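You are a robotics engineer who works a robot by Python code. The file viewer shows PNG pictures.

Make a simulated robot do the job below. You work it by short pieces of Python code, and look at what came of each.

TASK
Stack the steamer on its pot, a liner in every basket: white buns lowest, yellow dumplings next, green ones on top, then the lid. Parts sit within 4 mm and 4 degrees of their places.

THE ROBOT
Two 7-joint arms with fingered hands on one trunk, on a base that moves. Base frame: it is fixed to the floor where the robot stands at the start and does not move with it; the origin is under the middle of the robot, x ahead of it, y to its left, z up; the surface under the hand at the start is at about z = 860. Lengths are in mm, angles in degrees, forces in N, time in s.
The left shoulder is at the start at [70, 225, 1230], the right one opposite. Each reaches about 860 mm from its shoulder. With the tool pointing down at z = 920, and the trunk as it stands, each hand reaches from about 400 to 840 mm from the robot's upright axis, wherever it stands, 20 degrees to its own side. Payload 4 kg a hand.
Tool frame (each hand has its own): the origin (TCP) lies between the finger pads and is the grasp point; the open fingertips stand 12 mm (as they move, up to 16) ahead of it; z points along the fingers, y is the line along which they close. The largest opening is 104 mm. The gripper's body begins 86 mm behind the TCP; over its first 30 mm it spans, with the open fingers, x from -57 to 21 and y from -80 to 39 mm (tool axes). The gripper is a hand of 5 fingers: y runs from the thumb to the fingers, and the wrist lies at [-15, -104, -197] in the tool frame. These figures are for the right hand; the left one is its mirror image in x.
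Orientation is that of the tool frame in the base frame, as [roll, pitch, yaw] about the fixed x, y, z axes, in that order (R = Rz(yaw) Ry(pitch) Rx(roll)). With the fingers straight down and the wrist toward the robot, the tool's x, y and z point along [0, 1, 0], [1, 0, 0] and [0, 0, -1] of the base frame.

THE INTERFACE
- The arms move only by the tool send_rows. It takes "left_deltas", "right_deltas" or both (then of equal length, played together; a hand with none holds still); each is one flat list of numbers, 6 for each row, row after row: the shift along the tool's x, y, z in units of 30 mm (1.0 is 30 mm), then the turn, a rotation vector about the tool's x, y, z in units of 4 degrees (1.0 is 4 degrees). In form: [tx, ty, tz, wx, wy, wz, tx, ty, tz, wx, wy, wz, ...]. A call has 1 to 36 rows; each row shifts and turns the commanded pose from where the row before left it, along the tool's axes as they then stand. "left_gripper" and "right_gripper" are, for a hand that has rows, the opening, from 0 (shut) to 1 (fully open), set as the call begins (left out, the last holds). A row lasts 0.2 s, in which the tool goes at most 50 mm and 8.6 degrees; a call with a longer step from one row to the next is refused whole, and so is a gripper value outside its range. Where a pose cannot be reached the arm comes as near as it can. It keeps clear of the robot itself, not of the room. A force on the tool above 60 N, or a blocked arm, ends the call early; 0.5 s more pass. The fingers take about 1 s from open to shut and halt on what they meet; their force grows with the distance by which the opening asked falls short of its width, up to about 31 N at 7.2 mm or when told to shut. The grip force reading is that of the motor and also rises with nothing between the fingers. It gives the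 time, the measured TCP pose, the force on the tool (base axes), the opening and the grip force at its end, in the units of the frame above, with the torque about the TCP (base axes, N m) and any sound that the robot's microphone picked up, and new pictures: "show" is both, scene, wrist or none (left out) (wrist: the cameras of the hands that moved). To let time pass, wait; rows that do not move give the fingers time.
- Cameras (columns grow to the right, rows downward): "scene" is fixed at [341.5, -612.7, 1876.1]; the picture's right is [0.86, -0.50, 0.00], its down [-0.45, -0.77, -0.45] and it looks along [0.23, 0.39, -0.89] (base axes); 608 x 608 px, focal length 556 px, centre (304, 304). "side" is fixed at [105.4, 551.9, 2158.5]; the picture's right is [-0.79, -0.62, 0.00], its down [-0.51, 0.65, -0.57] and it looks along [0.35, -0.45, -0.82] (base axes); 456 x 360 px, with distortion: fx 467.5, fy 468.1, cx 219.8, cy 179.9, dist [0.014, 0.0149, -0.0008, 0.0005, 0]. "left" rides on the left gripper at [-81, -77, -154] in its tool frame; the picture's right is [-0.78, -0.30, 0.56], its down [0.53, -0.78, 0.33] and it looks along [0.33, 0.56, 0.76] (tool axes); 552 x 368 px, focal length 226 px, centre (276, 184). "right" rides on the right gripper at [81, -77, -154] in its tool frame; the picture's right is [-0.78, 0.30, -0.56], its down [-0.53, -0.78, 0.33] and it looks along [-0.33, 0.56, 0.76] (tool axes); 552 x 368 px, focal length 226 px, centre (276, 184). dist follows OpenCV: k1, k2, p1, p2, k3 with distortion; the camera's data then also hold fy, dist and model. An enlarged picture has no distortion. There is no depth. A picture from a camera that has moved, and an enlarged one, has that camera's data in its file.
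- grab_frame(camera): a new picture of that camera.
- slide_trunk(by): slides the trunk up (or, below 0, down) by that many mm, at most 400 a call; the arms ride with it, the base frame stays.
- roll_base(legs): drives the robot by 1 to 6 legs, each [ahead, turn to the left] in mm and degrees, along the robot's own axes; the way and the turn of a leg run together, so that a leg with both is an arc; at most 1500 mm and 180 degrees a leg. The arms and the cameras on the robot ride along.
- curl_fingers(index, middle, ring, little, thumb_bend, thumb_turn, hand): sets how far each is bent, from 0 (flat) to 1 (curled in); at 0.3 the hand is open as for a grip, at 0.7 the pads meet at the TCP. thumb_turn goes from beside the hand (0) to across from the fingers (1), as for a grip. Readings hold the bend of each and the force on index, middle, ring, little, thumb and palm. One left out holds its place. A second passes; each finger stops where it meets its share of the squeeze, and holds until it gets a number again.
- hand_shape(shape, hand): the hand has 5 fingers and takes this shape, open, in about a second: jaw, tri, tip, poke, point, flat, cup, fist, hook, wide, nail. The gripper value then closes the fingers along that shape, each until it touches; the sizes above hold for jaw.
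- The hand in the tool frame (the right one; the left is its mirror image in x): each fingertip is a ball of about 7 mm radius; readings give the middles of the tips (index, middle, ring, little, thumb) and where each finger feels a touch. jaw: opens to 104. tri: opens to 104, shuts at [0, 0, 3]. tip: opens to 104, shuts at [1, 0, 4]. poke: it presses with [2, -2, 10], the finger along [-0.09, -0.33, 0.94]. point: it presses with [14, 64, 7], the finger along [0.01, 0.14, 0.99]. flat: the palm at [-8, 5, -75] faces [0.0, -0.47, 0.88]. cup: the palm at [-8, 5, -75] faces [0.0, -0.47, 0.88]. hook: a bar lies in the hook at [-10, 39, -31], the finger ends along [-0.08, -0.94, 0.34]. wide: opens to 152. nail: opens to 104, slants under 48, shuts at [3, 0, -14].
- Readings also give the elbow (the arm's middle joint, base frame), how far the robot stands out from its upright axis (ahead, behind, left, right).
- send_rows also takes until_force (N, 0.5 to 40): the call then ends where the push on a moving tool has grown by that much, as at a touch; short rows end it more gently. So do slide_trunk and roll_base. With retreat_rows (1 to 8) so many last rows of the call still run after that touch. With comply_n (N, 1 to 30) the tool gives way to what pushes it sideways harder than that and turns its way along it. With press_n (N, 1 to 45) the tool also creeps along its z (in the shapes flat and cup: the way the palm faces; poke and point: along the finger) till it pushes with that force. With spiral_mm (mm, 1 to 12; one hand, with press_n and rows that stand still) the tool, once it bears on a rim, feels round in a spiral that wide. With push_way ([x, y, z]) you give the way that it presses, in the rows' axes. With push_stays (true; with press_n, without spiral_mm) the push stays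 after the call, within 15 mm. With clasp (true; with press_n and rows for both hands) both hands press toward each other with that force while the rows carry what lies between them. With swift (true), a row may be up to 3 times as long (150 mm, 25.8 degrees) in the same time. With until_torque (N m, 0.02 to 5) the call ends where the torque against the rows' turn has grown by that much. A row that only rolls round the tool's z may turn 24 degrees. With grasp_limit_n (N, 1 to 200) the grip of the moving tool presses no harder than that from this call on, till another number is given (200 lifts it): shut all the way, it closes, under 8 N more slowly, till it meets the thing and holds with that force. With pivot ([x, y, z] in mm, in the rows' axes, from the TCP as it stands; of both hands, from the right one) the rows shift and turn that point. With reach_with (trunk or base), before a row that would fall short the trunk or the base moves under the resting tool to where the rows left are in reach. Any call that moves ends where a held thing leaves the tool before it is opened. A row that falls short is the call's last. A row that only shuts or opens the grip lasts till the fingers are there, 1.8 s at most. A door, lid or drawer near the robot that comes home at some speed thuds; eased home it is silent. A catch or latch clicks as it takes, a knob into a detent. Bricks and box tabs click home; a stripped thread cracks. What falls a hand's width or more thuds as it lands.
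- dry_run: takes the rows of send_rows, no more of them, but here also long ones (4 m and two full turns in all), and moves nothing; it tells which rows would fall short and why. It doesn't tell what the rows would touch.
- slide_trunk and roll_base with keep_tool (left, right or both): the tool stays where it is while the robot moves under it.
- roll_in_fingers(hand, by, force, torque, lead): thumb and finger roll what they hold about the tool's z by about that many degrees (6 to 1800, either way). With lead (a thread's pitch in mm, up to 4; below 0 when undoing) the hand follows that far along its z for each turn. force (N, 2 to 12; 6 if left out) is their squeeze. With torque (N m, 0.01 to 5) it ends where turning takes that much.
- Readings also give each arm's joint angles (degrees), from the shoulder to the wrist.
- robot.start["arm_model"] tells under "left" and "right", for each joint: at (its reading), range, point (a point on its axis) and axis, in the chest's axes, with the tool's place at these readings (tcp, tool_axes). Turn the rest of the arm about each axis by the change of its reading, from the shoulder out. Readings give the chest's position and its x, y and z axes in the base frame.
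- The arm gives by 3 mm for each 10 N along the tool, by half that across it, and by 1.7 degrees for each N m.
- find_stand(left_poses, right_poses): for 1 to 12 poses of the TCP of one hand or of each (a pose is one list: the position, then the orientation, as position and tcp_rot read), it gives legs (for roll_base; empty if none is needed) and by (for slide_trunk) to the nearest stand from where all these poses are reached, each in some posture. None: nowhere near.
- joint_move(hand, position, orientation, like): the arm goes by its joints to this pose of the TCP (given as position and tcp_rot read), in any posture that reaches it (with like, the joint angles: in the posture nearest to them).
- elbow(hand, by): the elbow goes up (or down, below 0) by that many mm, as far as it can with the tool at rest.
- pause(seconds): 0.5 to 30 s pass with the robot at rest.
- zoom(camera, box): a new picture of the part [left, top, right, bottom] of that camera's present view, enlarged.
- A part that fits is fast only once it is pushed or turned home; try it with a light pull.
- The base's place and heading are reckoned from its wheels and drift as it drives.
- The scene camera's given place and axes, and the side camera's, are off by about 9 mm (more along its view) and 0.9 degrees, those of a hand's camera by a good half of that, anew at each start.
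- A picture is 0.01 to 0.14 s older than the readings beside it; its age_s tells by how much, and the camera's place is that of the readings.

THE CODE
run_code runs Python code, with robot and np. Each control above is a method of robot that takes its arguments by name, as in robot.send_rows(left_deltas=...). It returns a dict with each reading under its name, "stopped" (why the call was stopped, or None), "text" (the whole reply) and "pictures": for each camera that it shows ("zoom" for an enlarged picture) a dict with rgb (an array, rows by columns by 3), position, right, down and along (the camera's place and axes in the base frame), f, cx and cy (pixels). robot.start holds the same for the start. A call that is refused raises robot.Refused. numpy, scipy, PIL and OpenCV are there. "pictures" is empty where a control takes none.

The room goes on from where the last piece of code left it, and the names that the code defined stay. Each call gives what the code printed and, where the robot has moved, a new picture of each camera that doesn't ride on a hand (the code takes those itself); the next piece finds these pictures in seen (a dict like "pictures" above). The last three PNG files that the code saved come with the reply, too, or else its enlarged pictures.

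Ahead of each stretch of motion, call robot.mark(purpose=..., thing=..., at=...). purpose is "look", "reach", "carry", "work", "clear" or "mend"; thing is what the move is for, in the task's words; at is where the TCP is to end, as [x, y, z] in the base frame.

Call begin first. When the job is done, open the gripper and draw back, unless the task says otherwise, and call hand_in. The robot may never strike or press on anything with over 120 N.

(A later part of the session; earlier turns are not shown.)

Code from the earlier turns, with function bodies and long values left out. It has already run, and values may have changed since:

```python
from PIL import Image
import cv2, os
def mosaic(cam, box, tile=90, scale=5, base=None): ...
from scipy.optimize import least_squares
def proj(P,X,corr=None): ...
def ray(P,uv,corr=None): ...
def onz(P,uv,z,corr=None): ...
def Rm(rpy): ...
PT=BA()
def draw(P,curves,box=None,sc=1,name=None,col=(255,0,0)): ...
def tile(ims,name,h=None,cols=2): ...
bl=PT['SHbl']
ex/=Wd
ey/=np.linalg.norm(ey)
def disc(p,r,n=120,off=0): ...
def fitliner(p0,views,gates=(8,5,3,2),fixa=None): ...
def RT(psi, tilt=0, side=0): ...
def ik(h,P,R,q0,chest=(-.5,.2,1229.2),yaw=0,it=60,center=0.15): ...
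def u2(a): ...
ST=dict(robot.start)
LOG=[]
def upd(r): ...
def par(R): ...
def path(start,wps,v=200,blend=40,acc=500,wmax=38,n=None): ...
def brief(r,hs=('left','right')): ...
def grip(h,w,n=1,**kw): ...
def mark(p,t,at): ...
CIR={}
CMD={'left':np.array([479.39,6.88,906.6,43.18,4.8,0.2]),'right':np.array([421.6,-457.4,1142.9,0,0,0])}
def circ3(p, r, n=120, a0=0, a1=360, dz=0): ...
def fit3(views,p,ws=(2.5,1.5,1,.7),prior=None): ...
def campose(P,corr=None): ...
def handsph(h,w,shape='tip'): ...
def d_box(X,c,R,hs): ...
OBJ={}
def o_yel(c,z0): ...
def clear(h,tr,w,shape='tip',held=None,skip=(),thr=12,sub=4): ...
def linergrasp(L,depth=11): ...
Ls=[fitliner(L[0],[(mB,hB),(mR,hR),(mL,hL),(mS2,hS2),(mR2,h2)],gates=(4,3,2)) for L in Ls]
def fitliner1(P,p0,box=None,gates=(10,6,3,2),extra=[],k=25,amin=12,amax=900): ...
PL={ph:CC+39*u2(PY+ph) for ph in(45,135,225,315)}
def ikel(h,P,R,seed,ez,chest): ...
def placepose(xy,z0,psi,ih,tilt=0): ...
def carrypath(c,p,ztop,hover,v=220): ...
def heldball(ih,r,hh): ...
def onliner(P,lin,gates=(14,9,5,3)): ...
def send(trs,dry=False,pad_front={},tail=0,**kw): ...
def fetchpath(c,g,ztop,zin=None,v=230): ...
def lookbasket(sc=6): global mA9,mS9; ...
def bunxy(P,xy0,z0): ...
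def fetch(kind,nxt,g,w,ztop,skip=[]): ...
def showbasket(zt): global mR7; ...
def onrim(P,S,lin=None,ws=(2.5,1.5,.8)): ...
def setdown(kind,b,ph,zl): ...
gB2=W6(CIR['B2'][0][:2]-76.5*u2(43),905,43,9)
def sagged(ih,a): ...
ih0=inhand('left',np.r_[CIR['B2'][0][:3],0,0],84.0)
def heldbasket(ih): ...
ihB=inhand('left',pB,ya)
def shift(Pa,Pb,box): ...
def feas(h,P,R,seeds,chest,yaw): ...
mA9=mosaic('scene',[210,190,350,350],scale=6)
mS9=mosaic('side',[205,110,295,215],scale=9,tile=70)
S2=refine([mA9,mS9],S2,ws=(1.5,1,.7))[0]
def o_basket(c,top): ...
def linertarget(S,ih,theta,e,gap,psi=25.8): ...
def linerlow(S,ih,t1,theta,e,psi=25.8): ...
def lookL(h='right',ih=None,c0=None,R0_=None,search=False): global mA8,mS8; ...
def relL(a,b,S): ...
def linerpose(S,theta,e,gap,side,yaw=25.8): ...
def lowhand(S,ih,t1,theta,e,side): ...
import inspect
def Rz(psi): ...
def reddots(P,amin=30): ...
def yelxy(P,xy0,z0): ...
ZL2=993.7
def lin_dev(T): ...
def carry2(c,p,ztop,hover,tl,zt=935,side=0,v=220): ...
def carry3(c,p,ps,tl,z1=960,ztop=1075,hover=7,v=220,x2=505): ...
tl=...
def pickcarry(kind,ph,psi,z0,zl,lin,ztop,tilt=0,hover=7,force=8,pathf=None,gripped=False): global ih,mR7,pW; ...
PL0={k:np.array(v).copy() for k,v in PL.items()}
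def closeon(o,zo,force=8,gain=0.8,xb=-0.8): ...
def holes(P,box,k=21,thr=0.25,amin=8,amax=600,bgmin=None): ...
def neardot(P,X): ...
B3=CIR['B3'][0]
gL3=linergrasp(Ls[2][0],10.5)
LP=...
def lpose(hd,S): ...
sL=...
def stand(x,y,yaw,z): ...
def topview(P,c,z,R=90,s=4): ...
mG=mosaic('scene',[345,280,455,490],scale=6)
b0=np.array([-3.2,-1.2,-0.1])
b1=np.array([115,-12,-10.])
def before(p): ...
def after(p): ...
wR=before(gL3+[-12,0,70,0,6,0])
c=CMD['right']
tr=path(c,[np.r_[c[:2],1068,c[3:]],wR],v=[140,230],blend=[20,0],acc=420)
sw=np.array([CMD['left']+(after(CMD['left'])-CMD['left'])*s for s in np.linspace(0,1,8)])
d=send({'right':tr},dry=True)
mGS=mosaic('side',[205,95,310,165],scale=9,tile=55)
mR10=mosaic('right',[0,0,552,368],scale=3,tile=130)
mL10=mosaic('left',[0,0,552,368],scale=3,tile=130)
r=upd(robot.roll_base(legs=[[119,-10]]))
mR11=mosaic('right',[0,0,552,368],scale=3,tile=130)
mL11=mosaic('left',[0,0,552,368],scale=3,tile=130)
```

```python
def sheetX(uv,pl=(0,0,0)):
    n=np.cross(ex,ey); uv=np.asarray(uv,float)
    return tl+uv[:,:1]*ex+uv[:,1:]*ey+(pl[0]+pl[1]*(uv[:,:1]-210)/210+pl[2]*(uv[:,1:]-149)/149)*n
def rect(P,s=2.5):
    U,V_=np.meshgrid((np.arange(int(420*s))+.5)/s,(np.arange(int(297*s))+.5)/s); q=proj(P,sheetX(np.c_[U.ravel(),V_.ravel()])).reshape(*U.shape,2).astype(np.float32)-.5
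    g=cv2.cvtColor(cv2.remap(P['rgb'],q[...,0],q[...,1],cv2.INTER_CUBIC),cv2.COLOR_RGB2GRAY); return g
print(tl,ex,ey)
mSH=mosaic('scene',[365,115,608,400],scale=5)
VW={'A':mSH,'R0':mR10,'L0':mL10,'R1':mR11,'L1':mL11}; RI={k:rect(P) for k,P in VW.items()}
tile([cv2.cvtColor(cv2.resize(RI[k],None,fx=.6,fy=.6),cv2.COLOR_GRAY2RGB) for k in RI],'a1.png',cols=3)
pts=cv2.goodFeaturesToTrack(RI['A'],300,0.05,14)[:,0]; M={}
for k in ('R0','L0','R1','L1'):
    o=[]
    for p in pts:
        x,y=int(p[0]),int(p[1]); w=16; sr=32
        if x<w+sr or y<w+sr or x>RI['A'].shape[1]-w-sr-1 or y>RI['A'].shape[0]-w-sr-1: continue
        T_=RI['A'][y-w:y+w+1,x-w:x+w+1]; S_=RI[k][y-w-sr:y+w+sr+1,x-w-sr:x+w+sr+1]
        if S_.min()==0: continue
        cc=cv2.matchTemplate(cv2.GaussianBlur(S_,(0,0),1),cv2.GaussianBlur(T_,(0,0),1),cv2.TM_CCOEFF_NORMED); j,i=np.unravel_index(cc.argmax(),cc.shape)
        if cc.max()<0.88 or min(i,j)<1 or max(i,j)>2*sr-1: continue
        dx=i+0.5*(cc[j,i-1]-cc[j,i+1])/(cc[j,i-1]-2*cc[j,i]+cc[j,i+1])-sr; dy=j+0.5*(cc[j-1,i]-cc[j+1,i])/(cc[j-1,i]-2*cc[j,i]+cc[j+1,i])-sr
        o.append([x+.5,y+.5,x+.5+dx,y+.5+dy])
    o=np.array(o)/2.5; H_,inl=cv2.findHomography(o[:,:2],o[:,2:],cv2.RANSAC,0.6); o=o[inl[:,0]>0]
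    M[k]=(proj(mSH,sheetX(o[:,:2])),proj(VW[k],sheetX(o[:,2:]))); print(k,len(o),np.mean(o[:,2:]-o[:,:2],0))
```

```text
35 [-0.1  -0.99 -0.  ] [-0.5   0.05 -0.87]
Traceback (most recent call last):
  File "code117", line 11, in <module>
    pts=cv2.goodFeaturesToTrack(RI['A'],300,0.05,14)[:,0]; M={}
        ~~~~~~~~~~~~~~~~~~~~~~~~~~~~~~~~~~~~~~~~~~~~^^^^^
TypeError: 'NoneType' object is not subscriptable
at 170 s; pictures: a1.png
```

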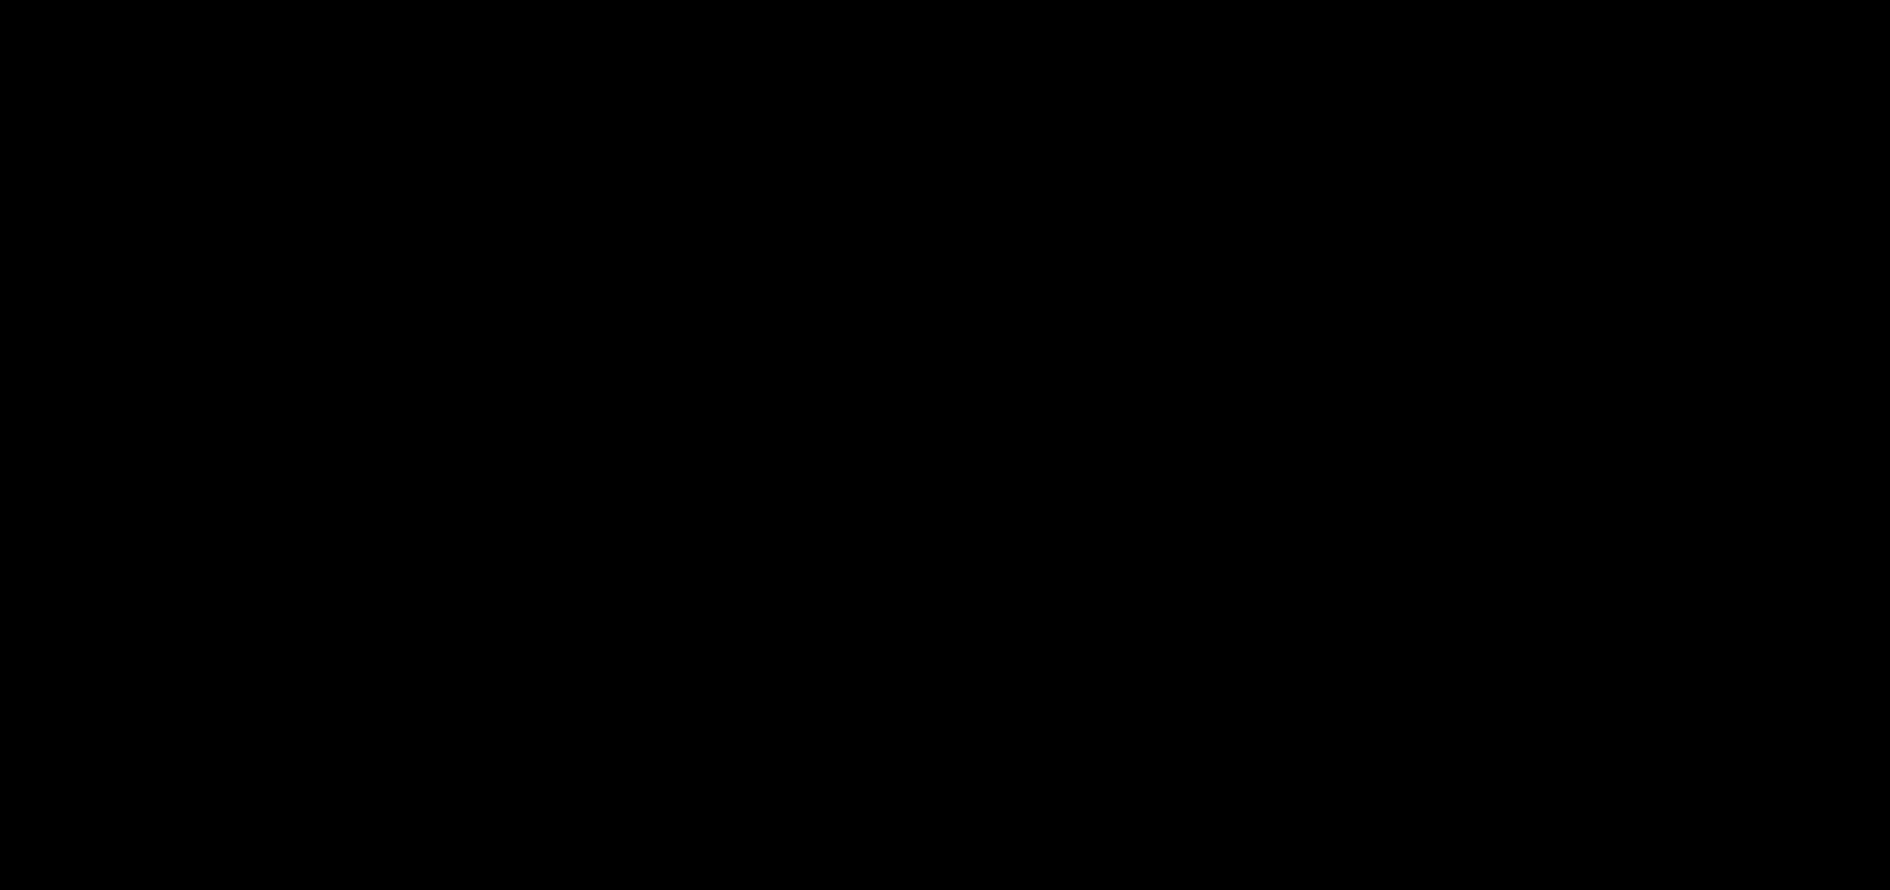

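```python
SHT=PT['SHbl']-297*ey; SHX=ex.copy(); SHY=ey.copy(); print(SHT,bl)
OBJ['sheet']=lambda X,c=SHT+210*SHX+149*SHY,R=np.stack([SHX,SHY,np.cross(SHX,SHY)],1):d_box(X,c,R,np.array([211,150,3]))
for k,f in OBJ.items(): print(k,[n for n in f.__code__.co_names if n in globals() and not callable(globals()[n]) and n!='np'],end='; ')
print()
def sheetX(uv):
    uv=np.asarray(uv,float); return SHT+uv[:,:1]*SHX+uv[:,1:]*SHY
RI={k:rect(P) for k,P in VW.items()}
tile([cv2.cvtColor(cv2.resize(RI[k],None,fx=.6,fy=.6),cv2.COLOR_GRAY2RGB) for k in RI],'a1.png',cols=3)
pts=cv2.goodFeaturesToTrack(RI['A'],400,0.05,14)[:,0]; M={}
for k in ('R0','L0','R1','L1'):
    o=[]
    for p in pts:
        x,y=int(p[0]),int(p[1]); w=16; sr=32
        if x<w+sr or y<w+sr or x>RI['A'].shape[1]-w-sr-1 or y>RI['A'].shape[0]-w-sr-1: continue
        T_=RI['A'][y-w:y+w+1,x-w:x+w+1]; S_=RI[k][y-w-sr:y+w+sr+1,x-w-sr:x+w+sr+1]
        if S_.min()==0: continue
        cc=cv2.matchTemplate(cv2.GaussianBlur(S_,(0,0),1),cv2.GaussianBlur(T_,(0,0),1),cv2.TM_CCOEFF_NORMED); j,i=np.unravel_index(cc.argmax(),cc.shape)
        if cc.max()<0.85 or min(i,j)<1 or max(i,j)>2*sr-1: continue
        dx=i+0.5*(cc[j,i-1]-cc[j,i+1])/(cc[j,i-1]-2*cc[j,i]+cc[j,i+1])-sr; dy=j+0.5*(cc[j-1,i]-cc[j+1,i])/(cc[j-1,i]-2*cc[j,i]+cc[j+1,i])-sr
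        o.append([x+.5,y+.5,x+.5+dx,y+.5+dy])
    o=np.array(o)/2.5; H_,inl=cv2.findHomography(o[:,:2].copy(),o[:,2:].copy(),cv2.RANSAC,0.6); o=o[inl[:,0]>0]
    M[k]=(proj(mSH,sheetX(o[:,:2])),proj(VW[k],sheetX(o[:,2:]))); print(k,len(o),np.mean(o[:,2:]-o[:,:2],0))
```

```text
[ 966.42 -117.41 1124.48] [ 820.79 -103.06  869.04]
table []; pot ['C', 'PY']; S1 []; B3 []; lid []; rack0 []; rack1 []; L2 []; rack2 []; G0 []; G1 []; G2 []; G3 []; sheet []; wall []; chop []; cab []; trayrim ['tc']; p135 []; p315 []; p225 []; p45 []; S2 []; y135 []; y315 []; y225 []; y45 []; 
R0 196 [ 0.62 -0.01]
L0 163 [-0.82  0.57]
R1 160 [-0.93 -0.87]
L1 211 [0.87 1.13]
at 170 s; pictures: a1.png
```

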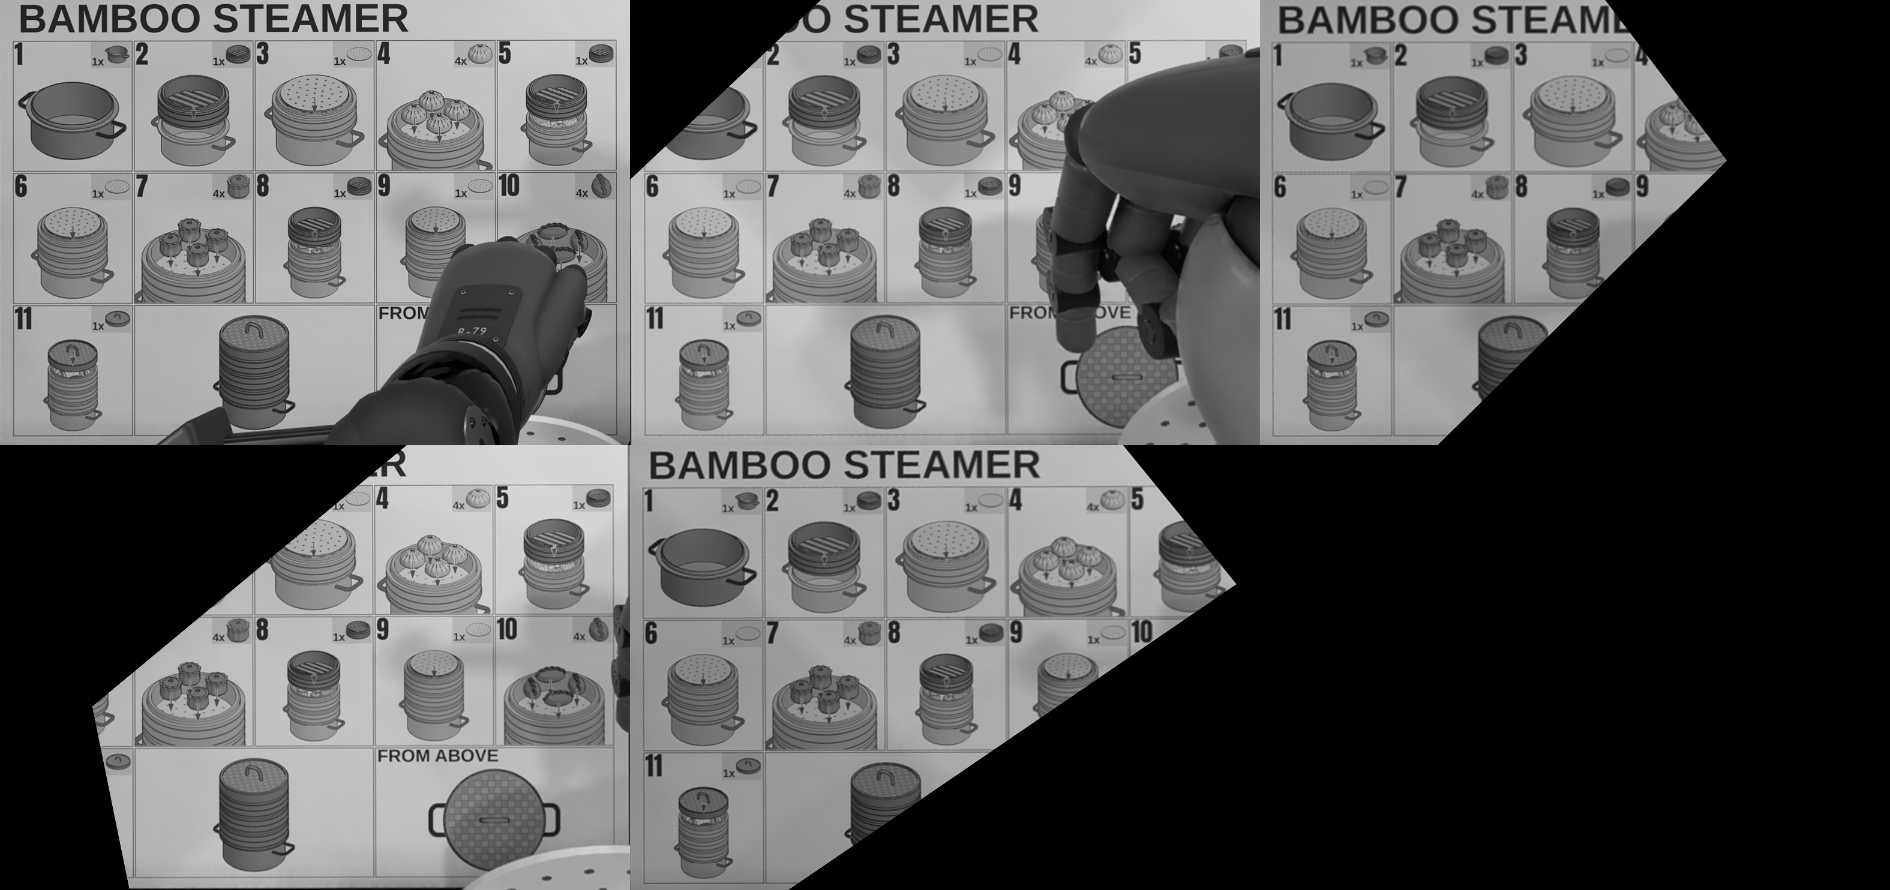

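```python
SHN=np.cross(SHX,SHY); BP=np.array([117.2,-12.3,0])
def drift(d,t,R=None):
    Q=Rz(d[2]); t2=BP+Q@(t-BP)+np.r_[d[:2],0]; return t2 if R is None else (t2,Q@R)
def res(x):
    pl,d=x[:3],x[3:6]; n=SHN+pl[1]/210*SHX+pl[2]/150*SHY; n/=np.linalg.norm(n); c=SHT+210*SHX+149*SHY+pl[0]*SHN; out=[]
    for i,k in enumerate(('R0','L0','R1','L1')):
        t,dd=ray(mSH,M[k][0]); X=t+dd*(((c-t)@n)/(dd@n))[:,None]
        P=VW[k]; dc=x[6+6*i:12+6*i]; P['dc']=dc; t,R=campose(P)
        if k[1]=='1': t,R=drift(d,t,R)
        Y=(X-t)@R; q=Y[:,:2]/Y[:,2:]*P['f']+[P['cx'],P['cy']]; out.append(((q-M[k][1])/1.0).ravel()); P['dc']=np.zeros(6)
        out.append(dc/np.array([1,1,1,.2,.2,.2]))
    out.append((x[6:18]-x[18:30])/np.tile([.4,.4,.4,.07,.07,.07],2))
    return np.concatenate(out)
s=least_squares(res,np.zeros(30),loss='soft_l1'); print(s.x[:6],np.sqrt(np.mean(s.fun**2))); print(s.x[6:].reshape(4,6))
for p in ([550,-186,1050],[897,335,900],[740,-460,1000]): print(p,drift(s.x[3:6],np.array(p,float))-p)
DRX=s.x[3:6].copy()
```

```text
[ 0.48  0.    0.18 -0.14 -0.48 -0.09] 0.21542991686650143
[[-0.28 -0.1  -0.45  0.02 -0.08 -0.  ]
 [-0.9  -0.01 -0.09 -0.01  0.06  0.  ]
 [-0.19  0.35 -0.98 -0.01 -0.1  -0.05]
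 [-1.   -0.06  0.93 -0.11 -0.15  0.05]]
[550, -186, 1050] [-0.4  -1.12  0.  ]
[897, 335, 900] [ 0.38 -1.64  0.  ]
[740, -460, 1000] [-0.81 -1.4   0.  ]
at 170 s; pictures: none, as the robot has not moved
```

```python
def cur(h):
    t,R=drift(DRX,np.array(ST[h+'_position'],float),Rm(ST[h+'_tcp_rot'])); return np.r_[t,par(R)]
if '_mosaic0' not in globals(): _mosaic0=mosaic
def mosaic(cam,box,tile=90,scale=5,base=None):
    P=_mosaic0(cam,box,tile,scale,base)
    if cam in('left','right'):
        t,R=drift(DRX,np.array(P['position'],float),np.array([P['right'],P['down'],P['along']],float).T)
        P['position']=t; P['right'],P['down'],P['along']=R.T
    return P
CMD['right']=cur('right')-0.5*np.array([0.63,-1.13,-1.73,0.14,0.31,-0.1]); CMD['left']=cur('left')-np.array([.5,0,.6,0,0,0])
print(CMD); print(gB2,CIR['B2'][0],gB2[:3]-CIR['B2'][0][:3]); print(ih0,ihB,sep='\n')
for l in LOG[-45:]:
    if l.get('left_gripper_force',0)>5: print(l['time'],l['left_position'],l['left_tcp_rot'],l['left_width'],l['left_finger forces'],l['left_ft_force'],l['left_ft_torque'])
gB3=np.r_[B3[:2]-77.5*u2(-10),897,-10,9,0]
c=CMD['left']
trL=path(c,[np.r_[gB3[:2]-10*u2(-10),965,-10,9,0],np.r_[gB3[:2]-2.2*u2(-10),911,-10,9,0],gB3],v=[230,140,45],blend=[35,5,0],acc=420)
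clear('left',trL,40,shape='tri',thr=25,skip=['table'])
trR=path(CMD['right'],[gL3+[0,0,35,0,0,0],gL3],v=[60,40],blend=[12,0],acc=200)
clear('right',trR,20,thr=25,skip=['table'])
send({'left':trL,'right':trR},dry=True); print(len(trL),len(trR))
```

```text
{'left': array([ 800.98,   70.2 , 1100.7 ,  -30.19,   42.  ,    0.  ]), 'right': array([ 728.07, -463.52, 1069.07,   -6.46,    4.64,    0.15])}
[497.06 192.25 905.    43.     9.     0.  ] [553.01 244.42 922.5   71.24] [-55.95 -52.17 -17.5 ]
(array([-1.5 , 79.11, -5.11]), array([[ 0.66,  0.75, -0.  ],
       [ 0.74, -0.65,  0.16],
       [ 0.12, -0.11, -0.99]]))
(array([-2.64, 78.66, -4.24]), array([[ 0.66,  0.75,  0.03],
       [ 0.74, -0.65,  0.18],
       [ 0.16, -0.1 , -0.98]]))
84.6 [495.4, 192.9, 904.8] [170.8, 0.1, 132.9] 4.6 [15.6, 14.9, 0.0, 0.0, 30.5, 0.0] [-0.7, -0.6, 0.4] [-0.04, 0.08, -0.01]
88.5 [496.9, -127.7, 1029.7] [166.6, -0.5, 44.6] 3.8 [15.8, 15.5, 0.0, 0.0, 31.3, 0.0] [0.3, 0.6, -0.9] [0.08, 0.09, 0.01]
91.6 [499.2, -130.4, 1012.6] [169.1, -1.8, 44.7] 3.8 [13.6, 16.8, 0.0, 0.1, 30.4, 0.0] [0.2, 0.0, -0.6] [0.06, 0.09, -0.04]
92.8 [500.3, -131.1, 1012.3] [169.2, -2.0, 43.1] 3.8 [14.1, 16.7, 0.0, 0.1, 31.1, 0.1] [0.1, 0.1, -1.3] [0.08, 0.05, -0.02]
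93.9 [497.7, -130.3, 1014.9] [169.0, -1.9, 43.9] 4.1 [13.7, 17.9, 0.0, 0.0, 31.6, 0.1] [0.1, -1.4, -0.5] [0.08, 0.1, -0.07]
96.3 [498.7, -130.4, 1013.1] [168.8, -2.2, 41.5] 6.2 [3.9, 6.7, 0.1, 0.1, 10.8, 0.0] [0.0, -0.1, 0.8] [0.07, 0.05, -0.02]
97.4 [499.1, -133.1, 1013.2] [168.8, -2.2, 41.5] 6.2 [3.8, 6.5, 0.0, 0.0, 10.8, 0.1] [0.3, 0.4, 0.7] [0.01, 0.02, 0.03]
clear left : B3~middle 9.7@10.0/12; chop~thumb 19.2@12.0/12
clear right : L2~thumb 8.2@9.0/9
12 rows: every row is in reach
13 10
at 170 s; pictures: scene, side
```

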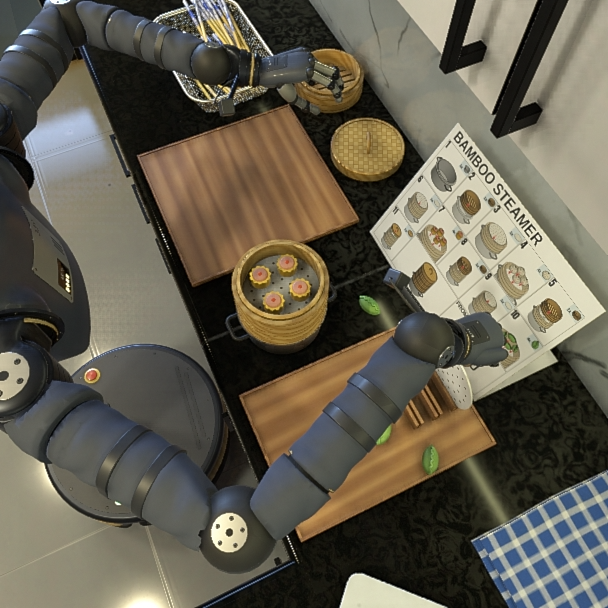

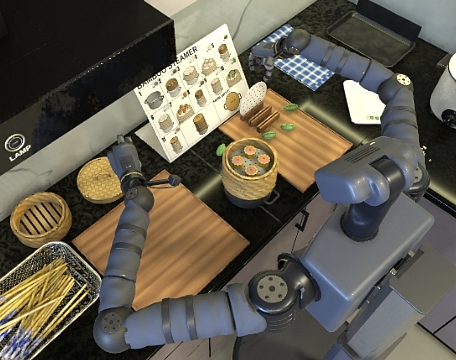

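```python
g_=np.mgrid[500:1000:8,300:750:8,861:1100:8].reshape(3,-1).T.astype(float); ins=g_[OBJ['chop'](g_)<0.5]; print(ins.min(0),ins.max(0))
top=ins[ins[:,2]>ins[:,2].max()-1]; from scipy.spatial import ConvexHull
hl=top[ConvexHull(top[:,:2]).vertices]; hl=np.vstack([a+(b-a)*t for a,b in zip(hl,np.roll(hl,1,0)) for t in np.linspace(0,1,8)])
mC=mosaic('side',[0,180,130,360],scale=5,tile=70); A,_=handsph('left',40,'tri'); Xh=gB3[:3]+A[:,:3]@RT(*gB3[3:]).T
P0=dict(robot.start['pictures']['scene']); P0['cam']='scene'
tile([draw(mC,[hl,Xh]),draw(P0,[hl,Xh],[130,0,400,200],sc=3.5)],'a1.png')
q=np.array(ST['left_joint angles']); chs=np.array(ST['chest position'])
for t in trL: q,e,mg,el=ik('left',t[:3],RT(*t[3:]),q,chest=chs,yaw=-10.2,it=20)
print(np.round(q),e,el)
```

```text
[548. 316. 861.] [836. 660. 965.]
[ 65.  53. -67.  57.  74. -38.   3.] 3.088670529129159e-13 [ 462.12  416.82 1114.08]
at 170 s; pictures: a1.png
```

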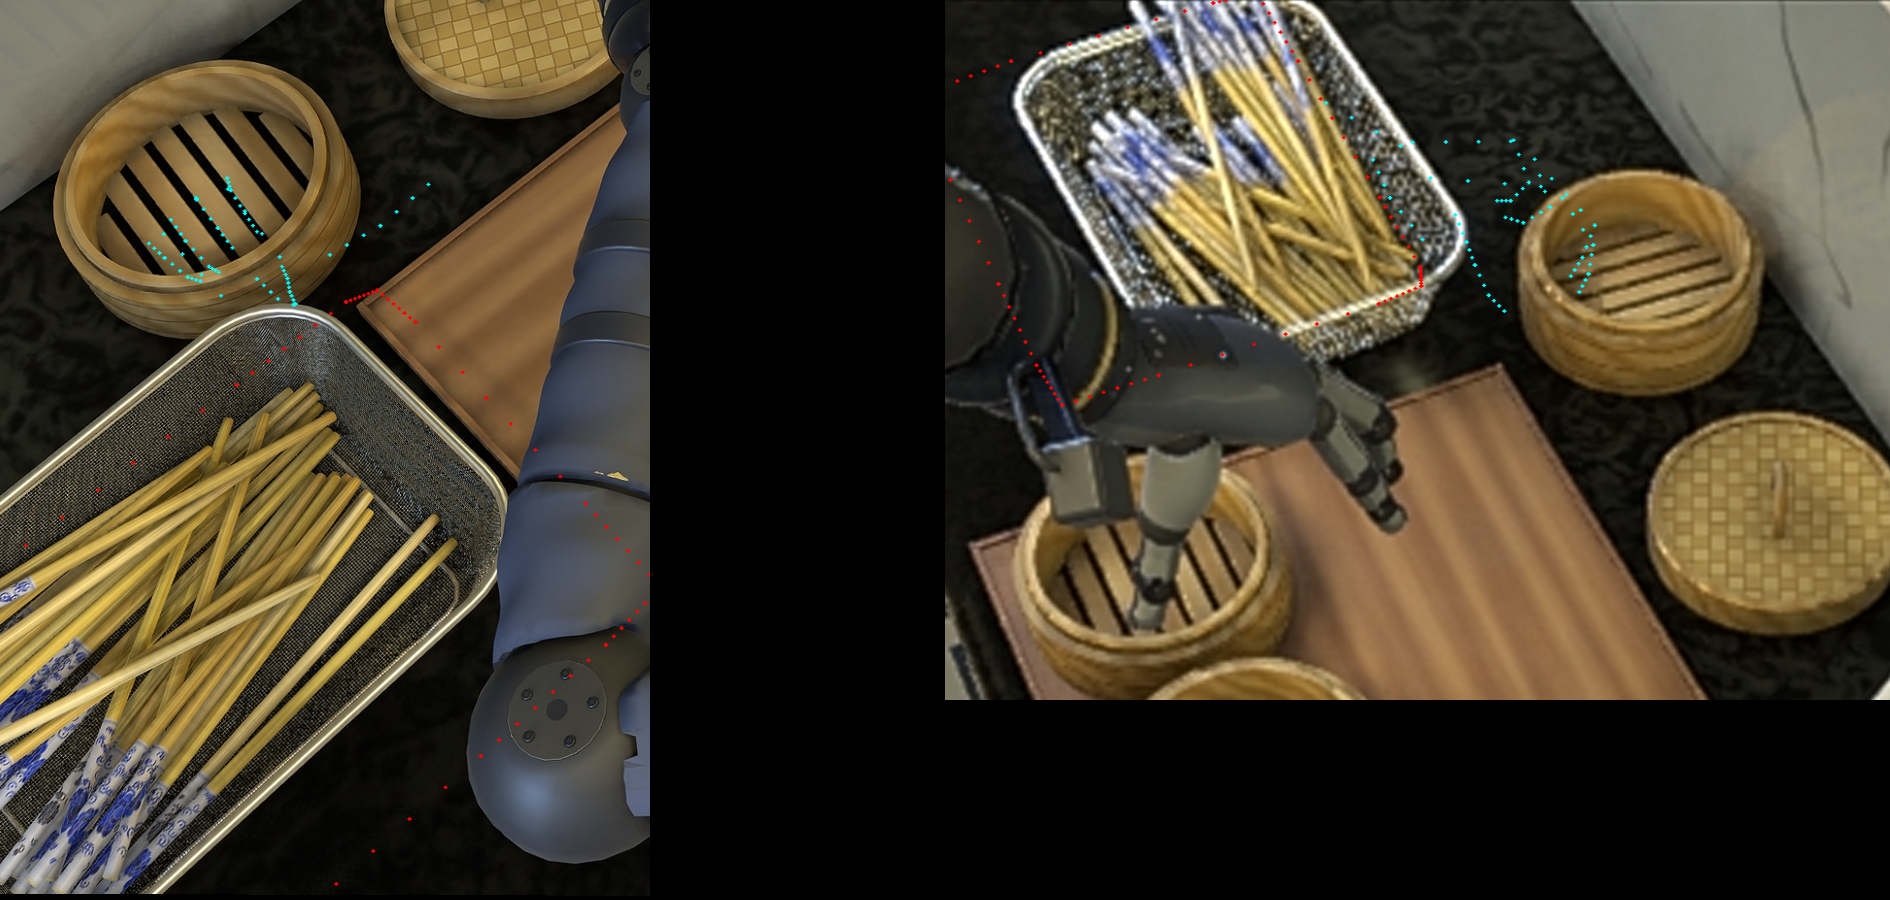

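```python
uvS=np.array([[0,500],[100,418],[200,338],[245,312],[285,305],[330,325],[400,395],[480,475],[508,525],[495,575],[400,672],[200,862]],float)
ims=[]
for z in (930,945,960):
    X=onz(mC,uvS,z); X=np.vstack([a+(b-a)*t for a,b in zip(X[:-1],X[1:]) for t in np.linspace(0,1,4)]); ims.append(draw(P0,[X],[130,0,310,130],sc=3.5))
    print(z,np.round(onz(mC,uvS,z)[:,:2]).tolist())
tile(ims,'a1.png',cols=3)
```

```text
930 [[880.0, 527.0], [876.0, 461.0], [872.0, 394.0], [865.0, 367.0], [851.0, 349.0], [820.0, 341.0], [756.0, 346.0], [685.0, 351.0], [651.0, 361.0], [636.0, 385.0], [635.0, 454.0], [640.0, 583.0]]
945 [[870.0, 527.0], [867.0, 462.0], [863.0, 396.0], [856.0, 369.0], [842.0, 352.0], [812.0, 344.0], [748.0, 348.0], [678.0, 353.0], [644.0, 363.0], [629.0, 387.0], [629.0, 455.0], [634.0, 582.0]]
960 [[861.0, 527.0], [858.0, 463.0], [853.0, 398.0], [847.0, 371.0], [832.0, 354.0], [803.0, 346.0], [740.0, 351.0], [671.0, 355.0], [638.0, 366.0], [623.0, 389.0], [622.0, 456.0], [627.0, 582.0]]
at 170 s; pictures: a1.png
```

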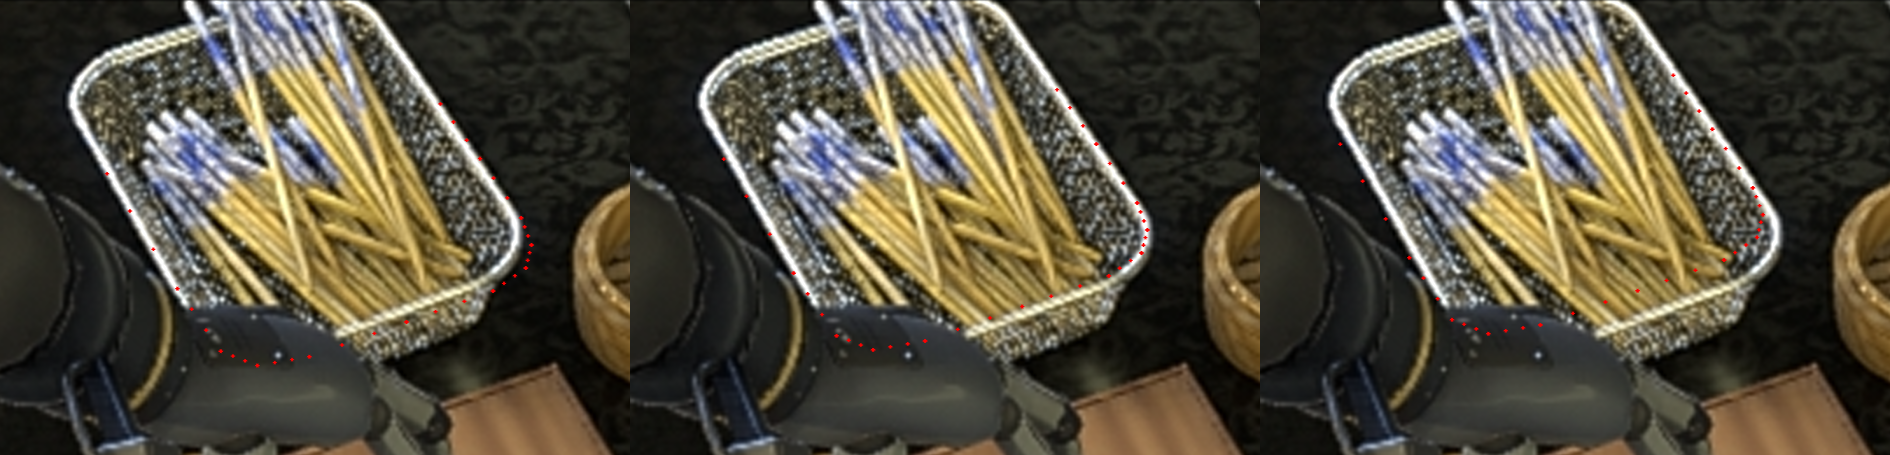

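```python
poly=onz(mC,uvS,938)[:,:2]; poly=np.vstack([poly,[[645,660],[880,650]]]).astype(np.float32)
def o_poly(poly,z1):
    def f(X):
        a=poly;b=np.roll(poly,-1,0); d=b-a; s=np.clip(((X[:,None,:2]-a)*d).sum(2)/(d*d).sum(1),0,1); D=np.linalg.norm(X[:,None,:2]-a-s[...,None]*d,axis=2).min(1)
        cr=d[:,0]*(X[:,None,1]-a[:,1])-d[:,1]*(X[:,None,0]-a[:,0]); ins=(cr<=0).all(1)|(cr>=0).all(1); D=np.where(ins,0,D)
        return np.hypot(D,np.maximum(X[:,2]-z1,0))
    return f
OBJ['chop']=o_poly(cv2.convexHull(poly)[:,0].astype(float),943)
chs=np.array(ST['chest position'])
for psi in (-10,-3,0,3,6,10):
    gB3=np.r_[B3[:2]-77.5*u2(psi),897,psi,9,0]
    trL=path(CMD['left'],[np.r_[gB3[:2]-10*u2(psi),968,psi,9,0],np.r_[gB3[:2]-2.2*u2(psi),911,psi,9,0],gB3],v=[230,140,45],blend=[35,5,0],acc=420)
    print(psi,end=' '); clear('left',trL,40,shape='tri',thr=40,skip=['table'])
    pl_=np.r_[S2[:2]-77.5*u2(psi+5.6),1059,psi+5.6,10.5,0]
    print('   margin',feas('left',pl_[:3],RT(*pl_[3:]),sL,chs,-10.2)[0],end=' ')
    send({'left':np.array([CMD['left'],trL[6],gB3,gB3+[0,0,60,0,0,0],(gB3+pl_)/2+[0,0,120,0,0,0],pl_+[0,0,40,0,0,0],pl_])},dry=True)
```

```text
-10 clear left : B3~middle 9.7@10.0/12; chop~thumb -4.8@12.0/12
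   margin 14.983734014387446 6 rows: every row is in reach
-3 clear left : B3~middle 9.8@10.0/12; chop~thumb 9.5@12.0/12
   margin 10.596828143884478 6 rows: every row is in reach
0 clear left : B3~middle 9.9@10.0/12; chop~thumb 15.8@12.0/12
   margin 8.837273293237379 6 rows: every row is in reach
3 clear left : B3~middle 9.9@10.0/12; chop~little 17.8@12.0/12
   margin 7.146495795799963 6 rows: every row is in reach
6 clear left : B3~middle 10.0@10.0/12; chop~little 19.7@12.0/12
   margin 5.515857363612959 6 rows: every row is in reach
10 clear left : B3~middle 10.0@10.0/12; chop~little 22.6@12.0/12
   margin 3.4281590261845096 6 rows: every row is in reach
at 170 s; pictures: scene, side
```

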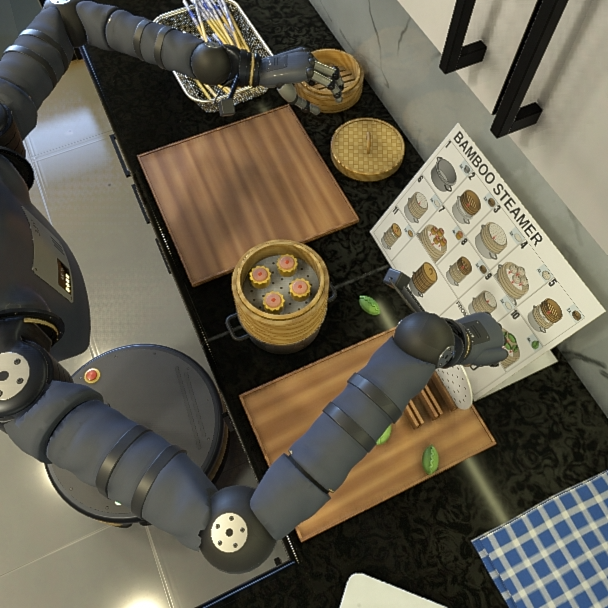

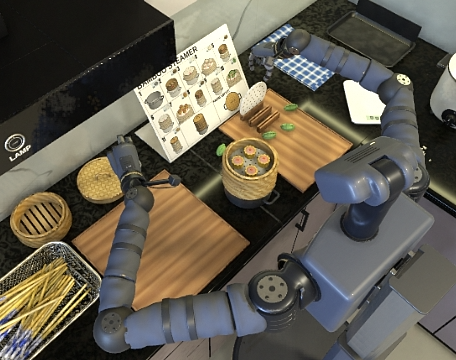

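```python
psi=0; gB3=np.r_[B3[:2]-77.5*u2(psi),897.3,psi,9,0]
trL=path(CMD['left'],[np.r_[gB3[:2]-9*u2(psi)+[0,-3],968,psi,9,0],np.r_[gB3[:2]-2.2*u2(psi),911,psi,9,0],gB3],v=[230,130,45],blend=[35,5,0],acc=400)
trR=path(CMD['right'],[gL3+[0,0,35,0,0,0],gL3],v=[50,35],blend=[12,0],acc=200)
clear('left',trL,40,shape='tri',thr=25,skip=['table']); clear('right',trR,18,thr=25,skip=['table'])
d=send({'left':trL,'right':trR},dry=True)
if 'every row' in d['text']:
    mark('reach','basket',gB3)
    r=send({'left':trL,'right':trR},right_gripper=18/104)
    mL12=mosaic('left',[160,60,420,320],scale=3,tile=100); mR12=mosaic('right',[110,70,370,330],scale=3,tile=100)
    p3=np.r_[B3[:3],0,0]; _,n_,u_,v_=disc(Ls[2][0],1)
    tile([draw(mL12,[circ3(p3,71.24),circ3(p3,86,dz=-8)]),draw(mR12,[np.array([PT[k] for k in PT if k.startswith('L2_')]),Ls[2][0][:3]+69*(np.cos(np.linspace(0,6.28,90))[:,None]*u_+np.sin(np.linspace(0,6.28,90))[:,None]*v_)])],'a1.png')
```

```text
clear left : B3~middle 9.9@10.0/12; chop~thumb 15.8@12.0/12
clear right : L2~thumb 7.2@10.0/10
12 rows: every row is in reach
t 172.5 stopped None
  left [897.56 319.26 894.6   -0.19   9.    -0.  ] F [0.5, -0.3, 0.4] T [-0.05, 0.01, 0.01] w 40.6 gf 0.1 ff [0.0, 0.1, 0.0, 0.0, 0.0, 0.0]
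     q [79.2, 54.1, -95.5, 62.8, 65.3, -32.6, 35.3] elb [474.0, 416.5, 1155.9] tips [[-8.9, 28.1, 3.8], [7.8, 26.3, 4.4], [24.8, -7.2, -55.6], [35.8, -8.0, -61.6], [0.0, -27.8, 2.6]]
  right [ 742.29 -462.91  997.7    -5.78   -1.1     0.1 ] F [0.5, 0.3, 0.2] T [0.02, 0.0, 0.02] w 18.7 gf 0.2 ff [0.0, 0.1, 0.0, 0.0, 0.0, 0.0]
     q [83.2, 48.2, -78.6, 71.7, 71.5, -60.7, 21.1] elb [336.7, -514.4, 1176.7] tips [[0.9, 15.2, 3.8], [-9.1, -4.4, -47.6], [-24.9, -6.7, -54.9], [-37.5, -7.7, -62.4], [-0.4, -17.7, 3.7]]
  > left joints allow a turn about the tool's z of: [0.0, -90.0]
  > right joints allow a turn about the tool's z of: [100.0, -60.0]
   err left [ 2.07 -2.15 -2.7  -0.19  0.   -0.  ] 12 rows
   err right [-0.29 -1.01 -1.83 -0.05  0.31  0.1 ] 12 rows
at 173 s; pictures: scene, side, a1.png
```

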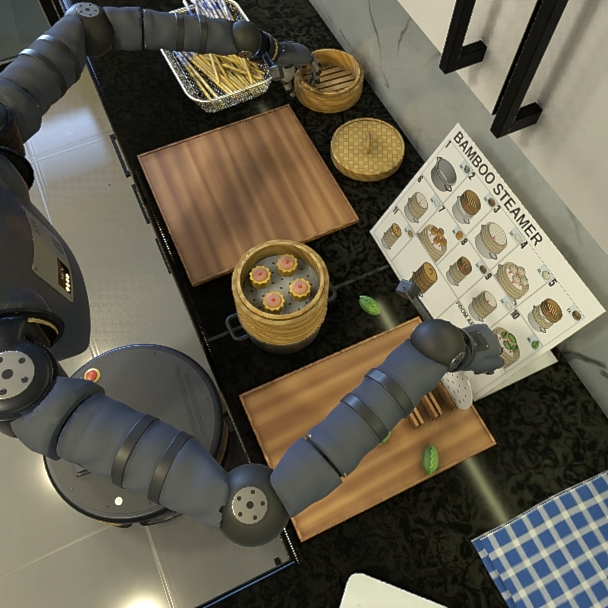

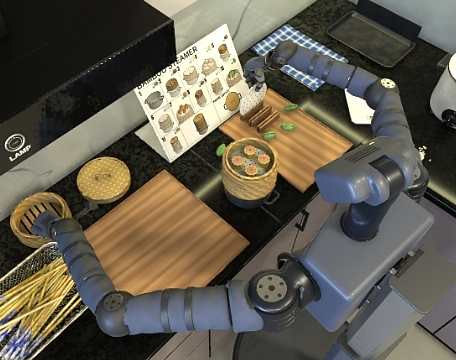

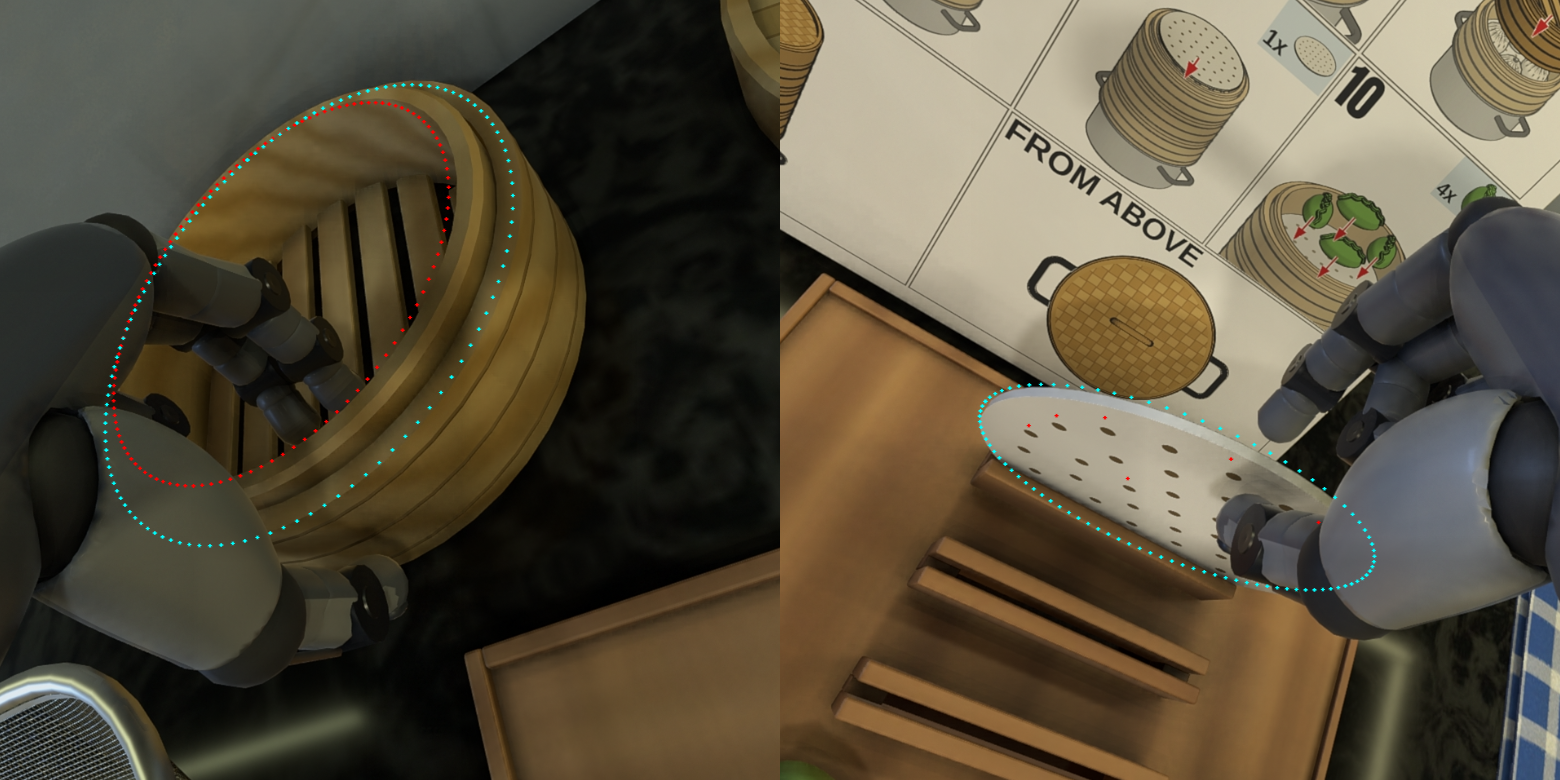

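```python
mA13=mosaic('scene',[410,320,500,420],scale=6); mS13=mosaic('side',[225,50,290,130],scale=9,tile=55)
HL=np.array([PT[k] for k in PT if k.startswith('L2_')]); rim=Ls[2][0][:3]+69*(np.cos(np.linspace(0,6.28,90))[:,None]*u_+np.sin(np.linspace(0,6.28,90))[:,None]*v_)
c=cur('right'); tips=c[:3]+np.array(ST['right_fingertips'])[[0,4]]@RT(*c[3:]).T
tile([draw(mA13,[HL,rim,tips],sc=1.2),draw(mS13,[HL,rim,tips]),draw(mR12,[HL,rim,tips],[150,300,650,650],sc=1.5)],'a1.png',cols=3)
```

```text
at 173 s; pictures: none, as the robot has not moved
```

```python
tile([draw(mA13,[HL,rim,tips],sc=1.2),draw(mS13,[HL,rim,tips])],'a1.png',cols=2)
print(Ls[2][0]); 
for P in (mS13,mA13,mR12):
    try: print(P['cam'],fitliner1(P,Ls[2][0],gates=(22,14,8,4,3) if P['cam']=='right' else (10,6,3,2)))
    except Exception as e: print(P['cam'],e)
```

```text
[ 739.59 -461.6   938.09   -5.74    1.41  120.08   18.15]
side (array([ 738.16, -464.07,  936.97,   -5.79,   -0.03,  121.17,   18.12]), [29], np.float64(0.0985417849395795))
scene (array([ 737.61, -462.83,  937.96,   -5.71,   -0.02,  121.24,   18.12]), [16], np.float64(0.14578918203399788))
right operands could not be broadcast together with shapes (37,1,2) (1,0)
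at 173 s; pictures: a1.png
```

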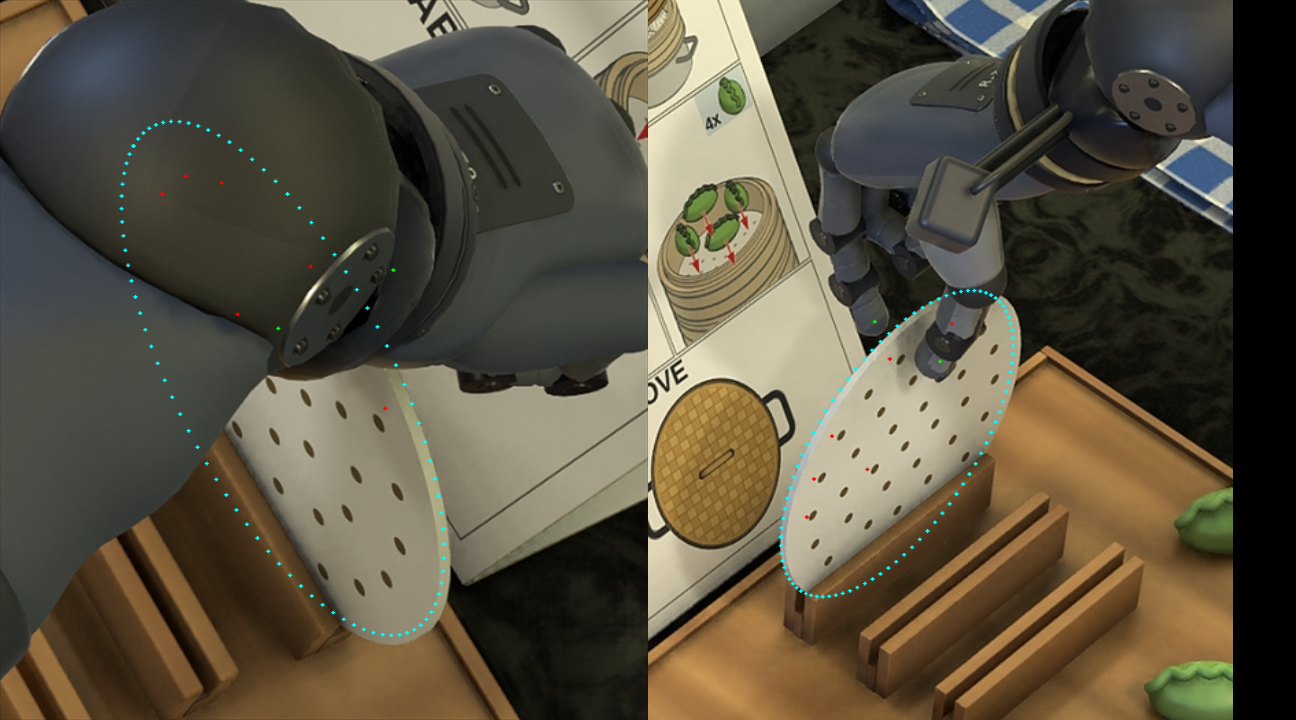

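```python
def hbox(P,p0,**k):
    q=proj(P,disc(p0,72)[0]); return holes(P,[q[:,0].min()-20,q[:,1].min()-20,q[:,0].max()+20,q[:,1].max()+20],k=25,amin=12,amax=900,**k)
L3n=fitliner(Ls[2][0],[(mS13,hbox(mS13,Ls[2][0])),(mA13,hbox(mA13,Ls[2][0]))],gates=(10,6,3,2),fixa=18.12); print(L3n); L3n=L3n[0]
for nm,P in (('mGS',mGS),('mG',mG)):
    try: print(nm,fitliner1(P,Ls[2][0]))
    except Exception as e: print(nm,e)
gL3=linergrasp(L3n,10.5); print(gL3,cur('right'))
# right hand: true-read from the liner holes
P=dict(mR12); P['cam']='x'; h=holes(P,[150,380,520,600],k=25,amin=12,amax=900); print(len(h))
_,n_,u_,v_=disc(L3n,1); RL=RT(L3n[3],-L3n[4],0)
# left hand: true-read from basket 3's rim
pb=fit3([(mL12,71.24,0,20,300)],np.r_[B3[:3],0,0],ws=(3,2,1,.7),prior=(np.r_[B3[:3],0,0],np.array([10,10,5,.3,.3]))); print(pb[:3]-B3[:3])
Image.fromarray(draw(mL12,[circ3(pb,71.24),circ3(pb,86,dz=-8)])).save('a1.png')
```

```text
(array([ 737.43, -462.9 ,  938.39,   -5.74,   -0.03,  121.21,   18.12]), [29, 16], np.float64(0.13127721642604692))
mGS (array([ 737.68, -463.18,  938.05,   -5.7 ,    0.03,  121.24,   18.12]), [17], np.float64(0.17439335818847862))
mG (array([ 738.07, -462.6 ,  936.82,   -5.71,   -0.  ,  121.21,   18.12]), [24], np.float64(0.2845678173384878))
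[ 738.89 -463.05  999.89   -5.74    0.03    0.  ] [ 742.29 -462.91  997.7    -5.78   -1.1     0.1 ]
29
fit3 [972.33 319.04 915.92   0.7   -0.36] [64] rms 0.38
[-0.65 -2.37  1.08]
at 173 s; pictures: a1.png
```

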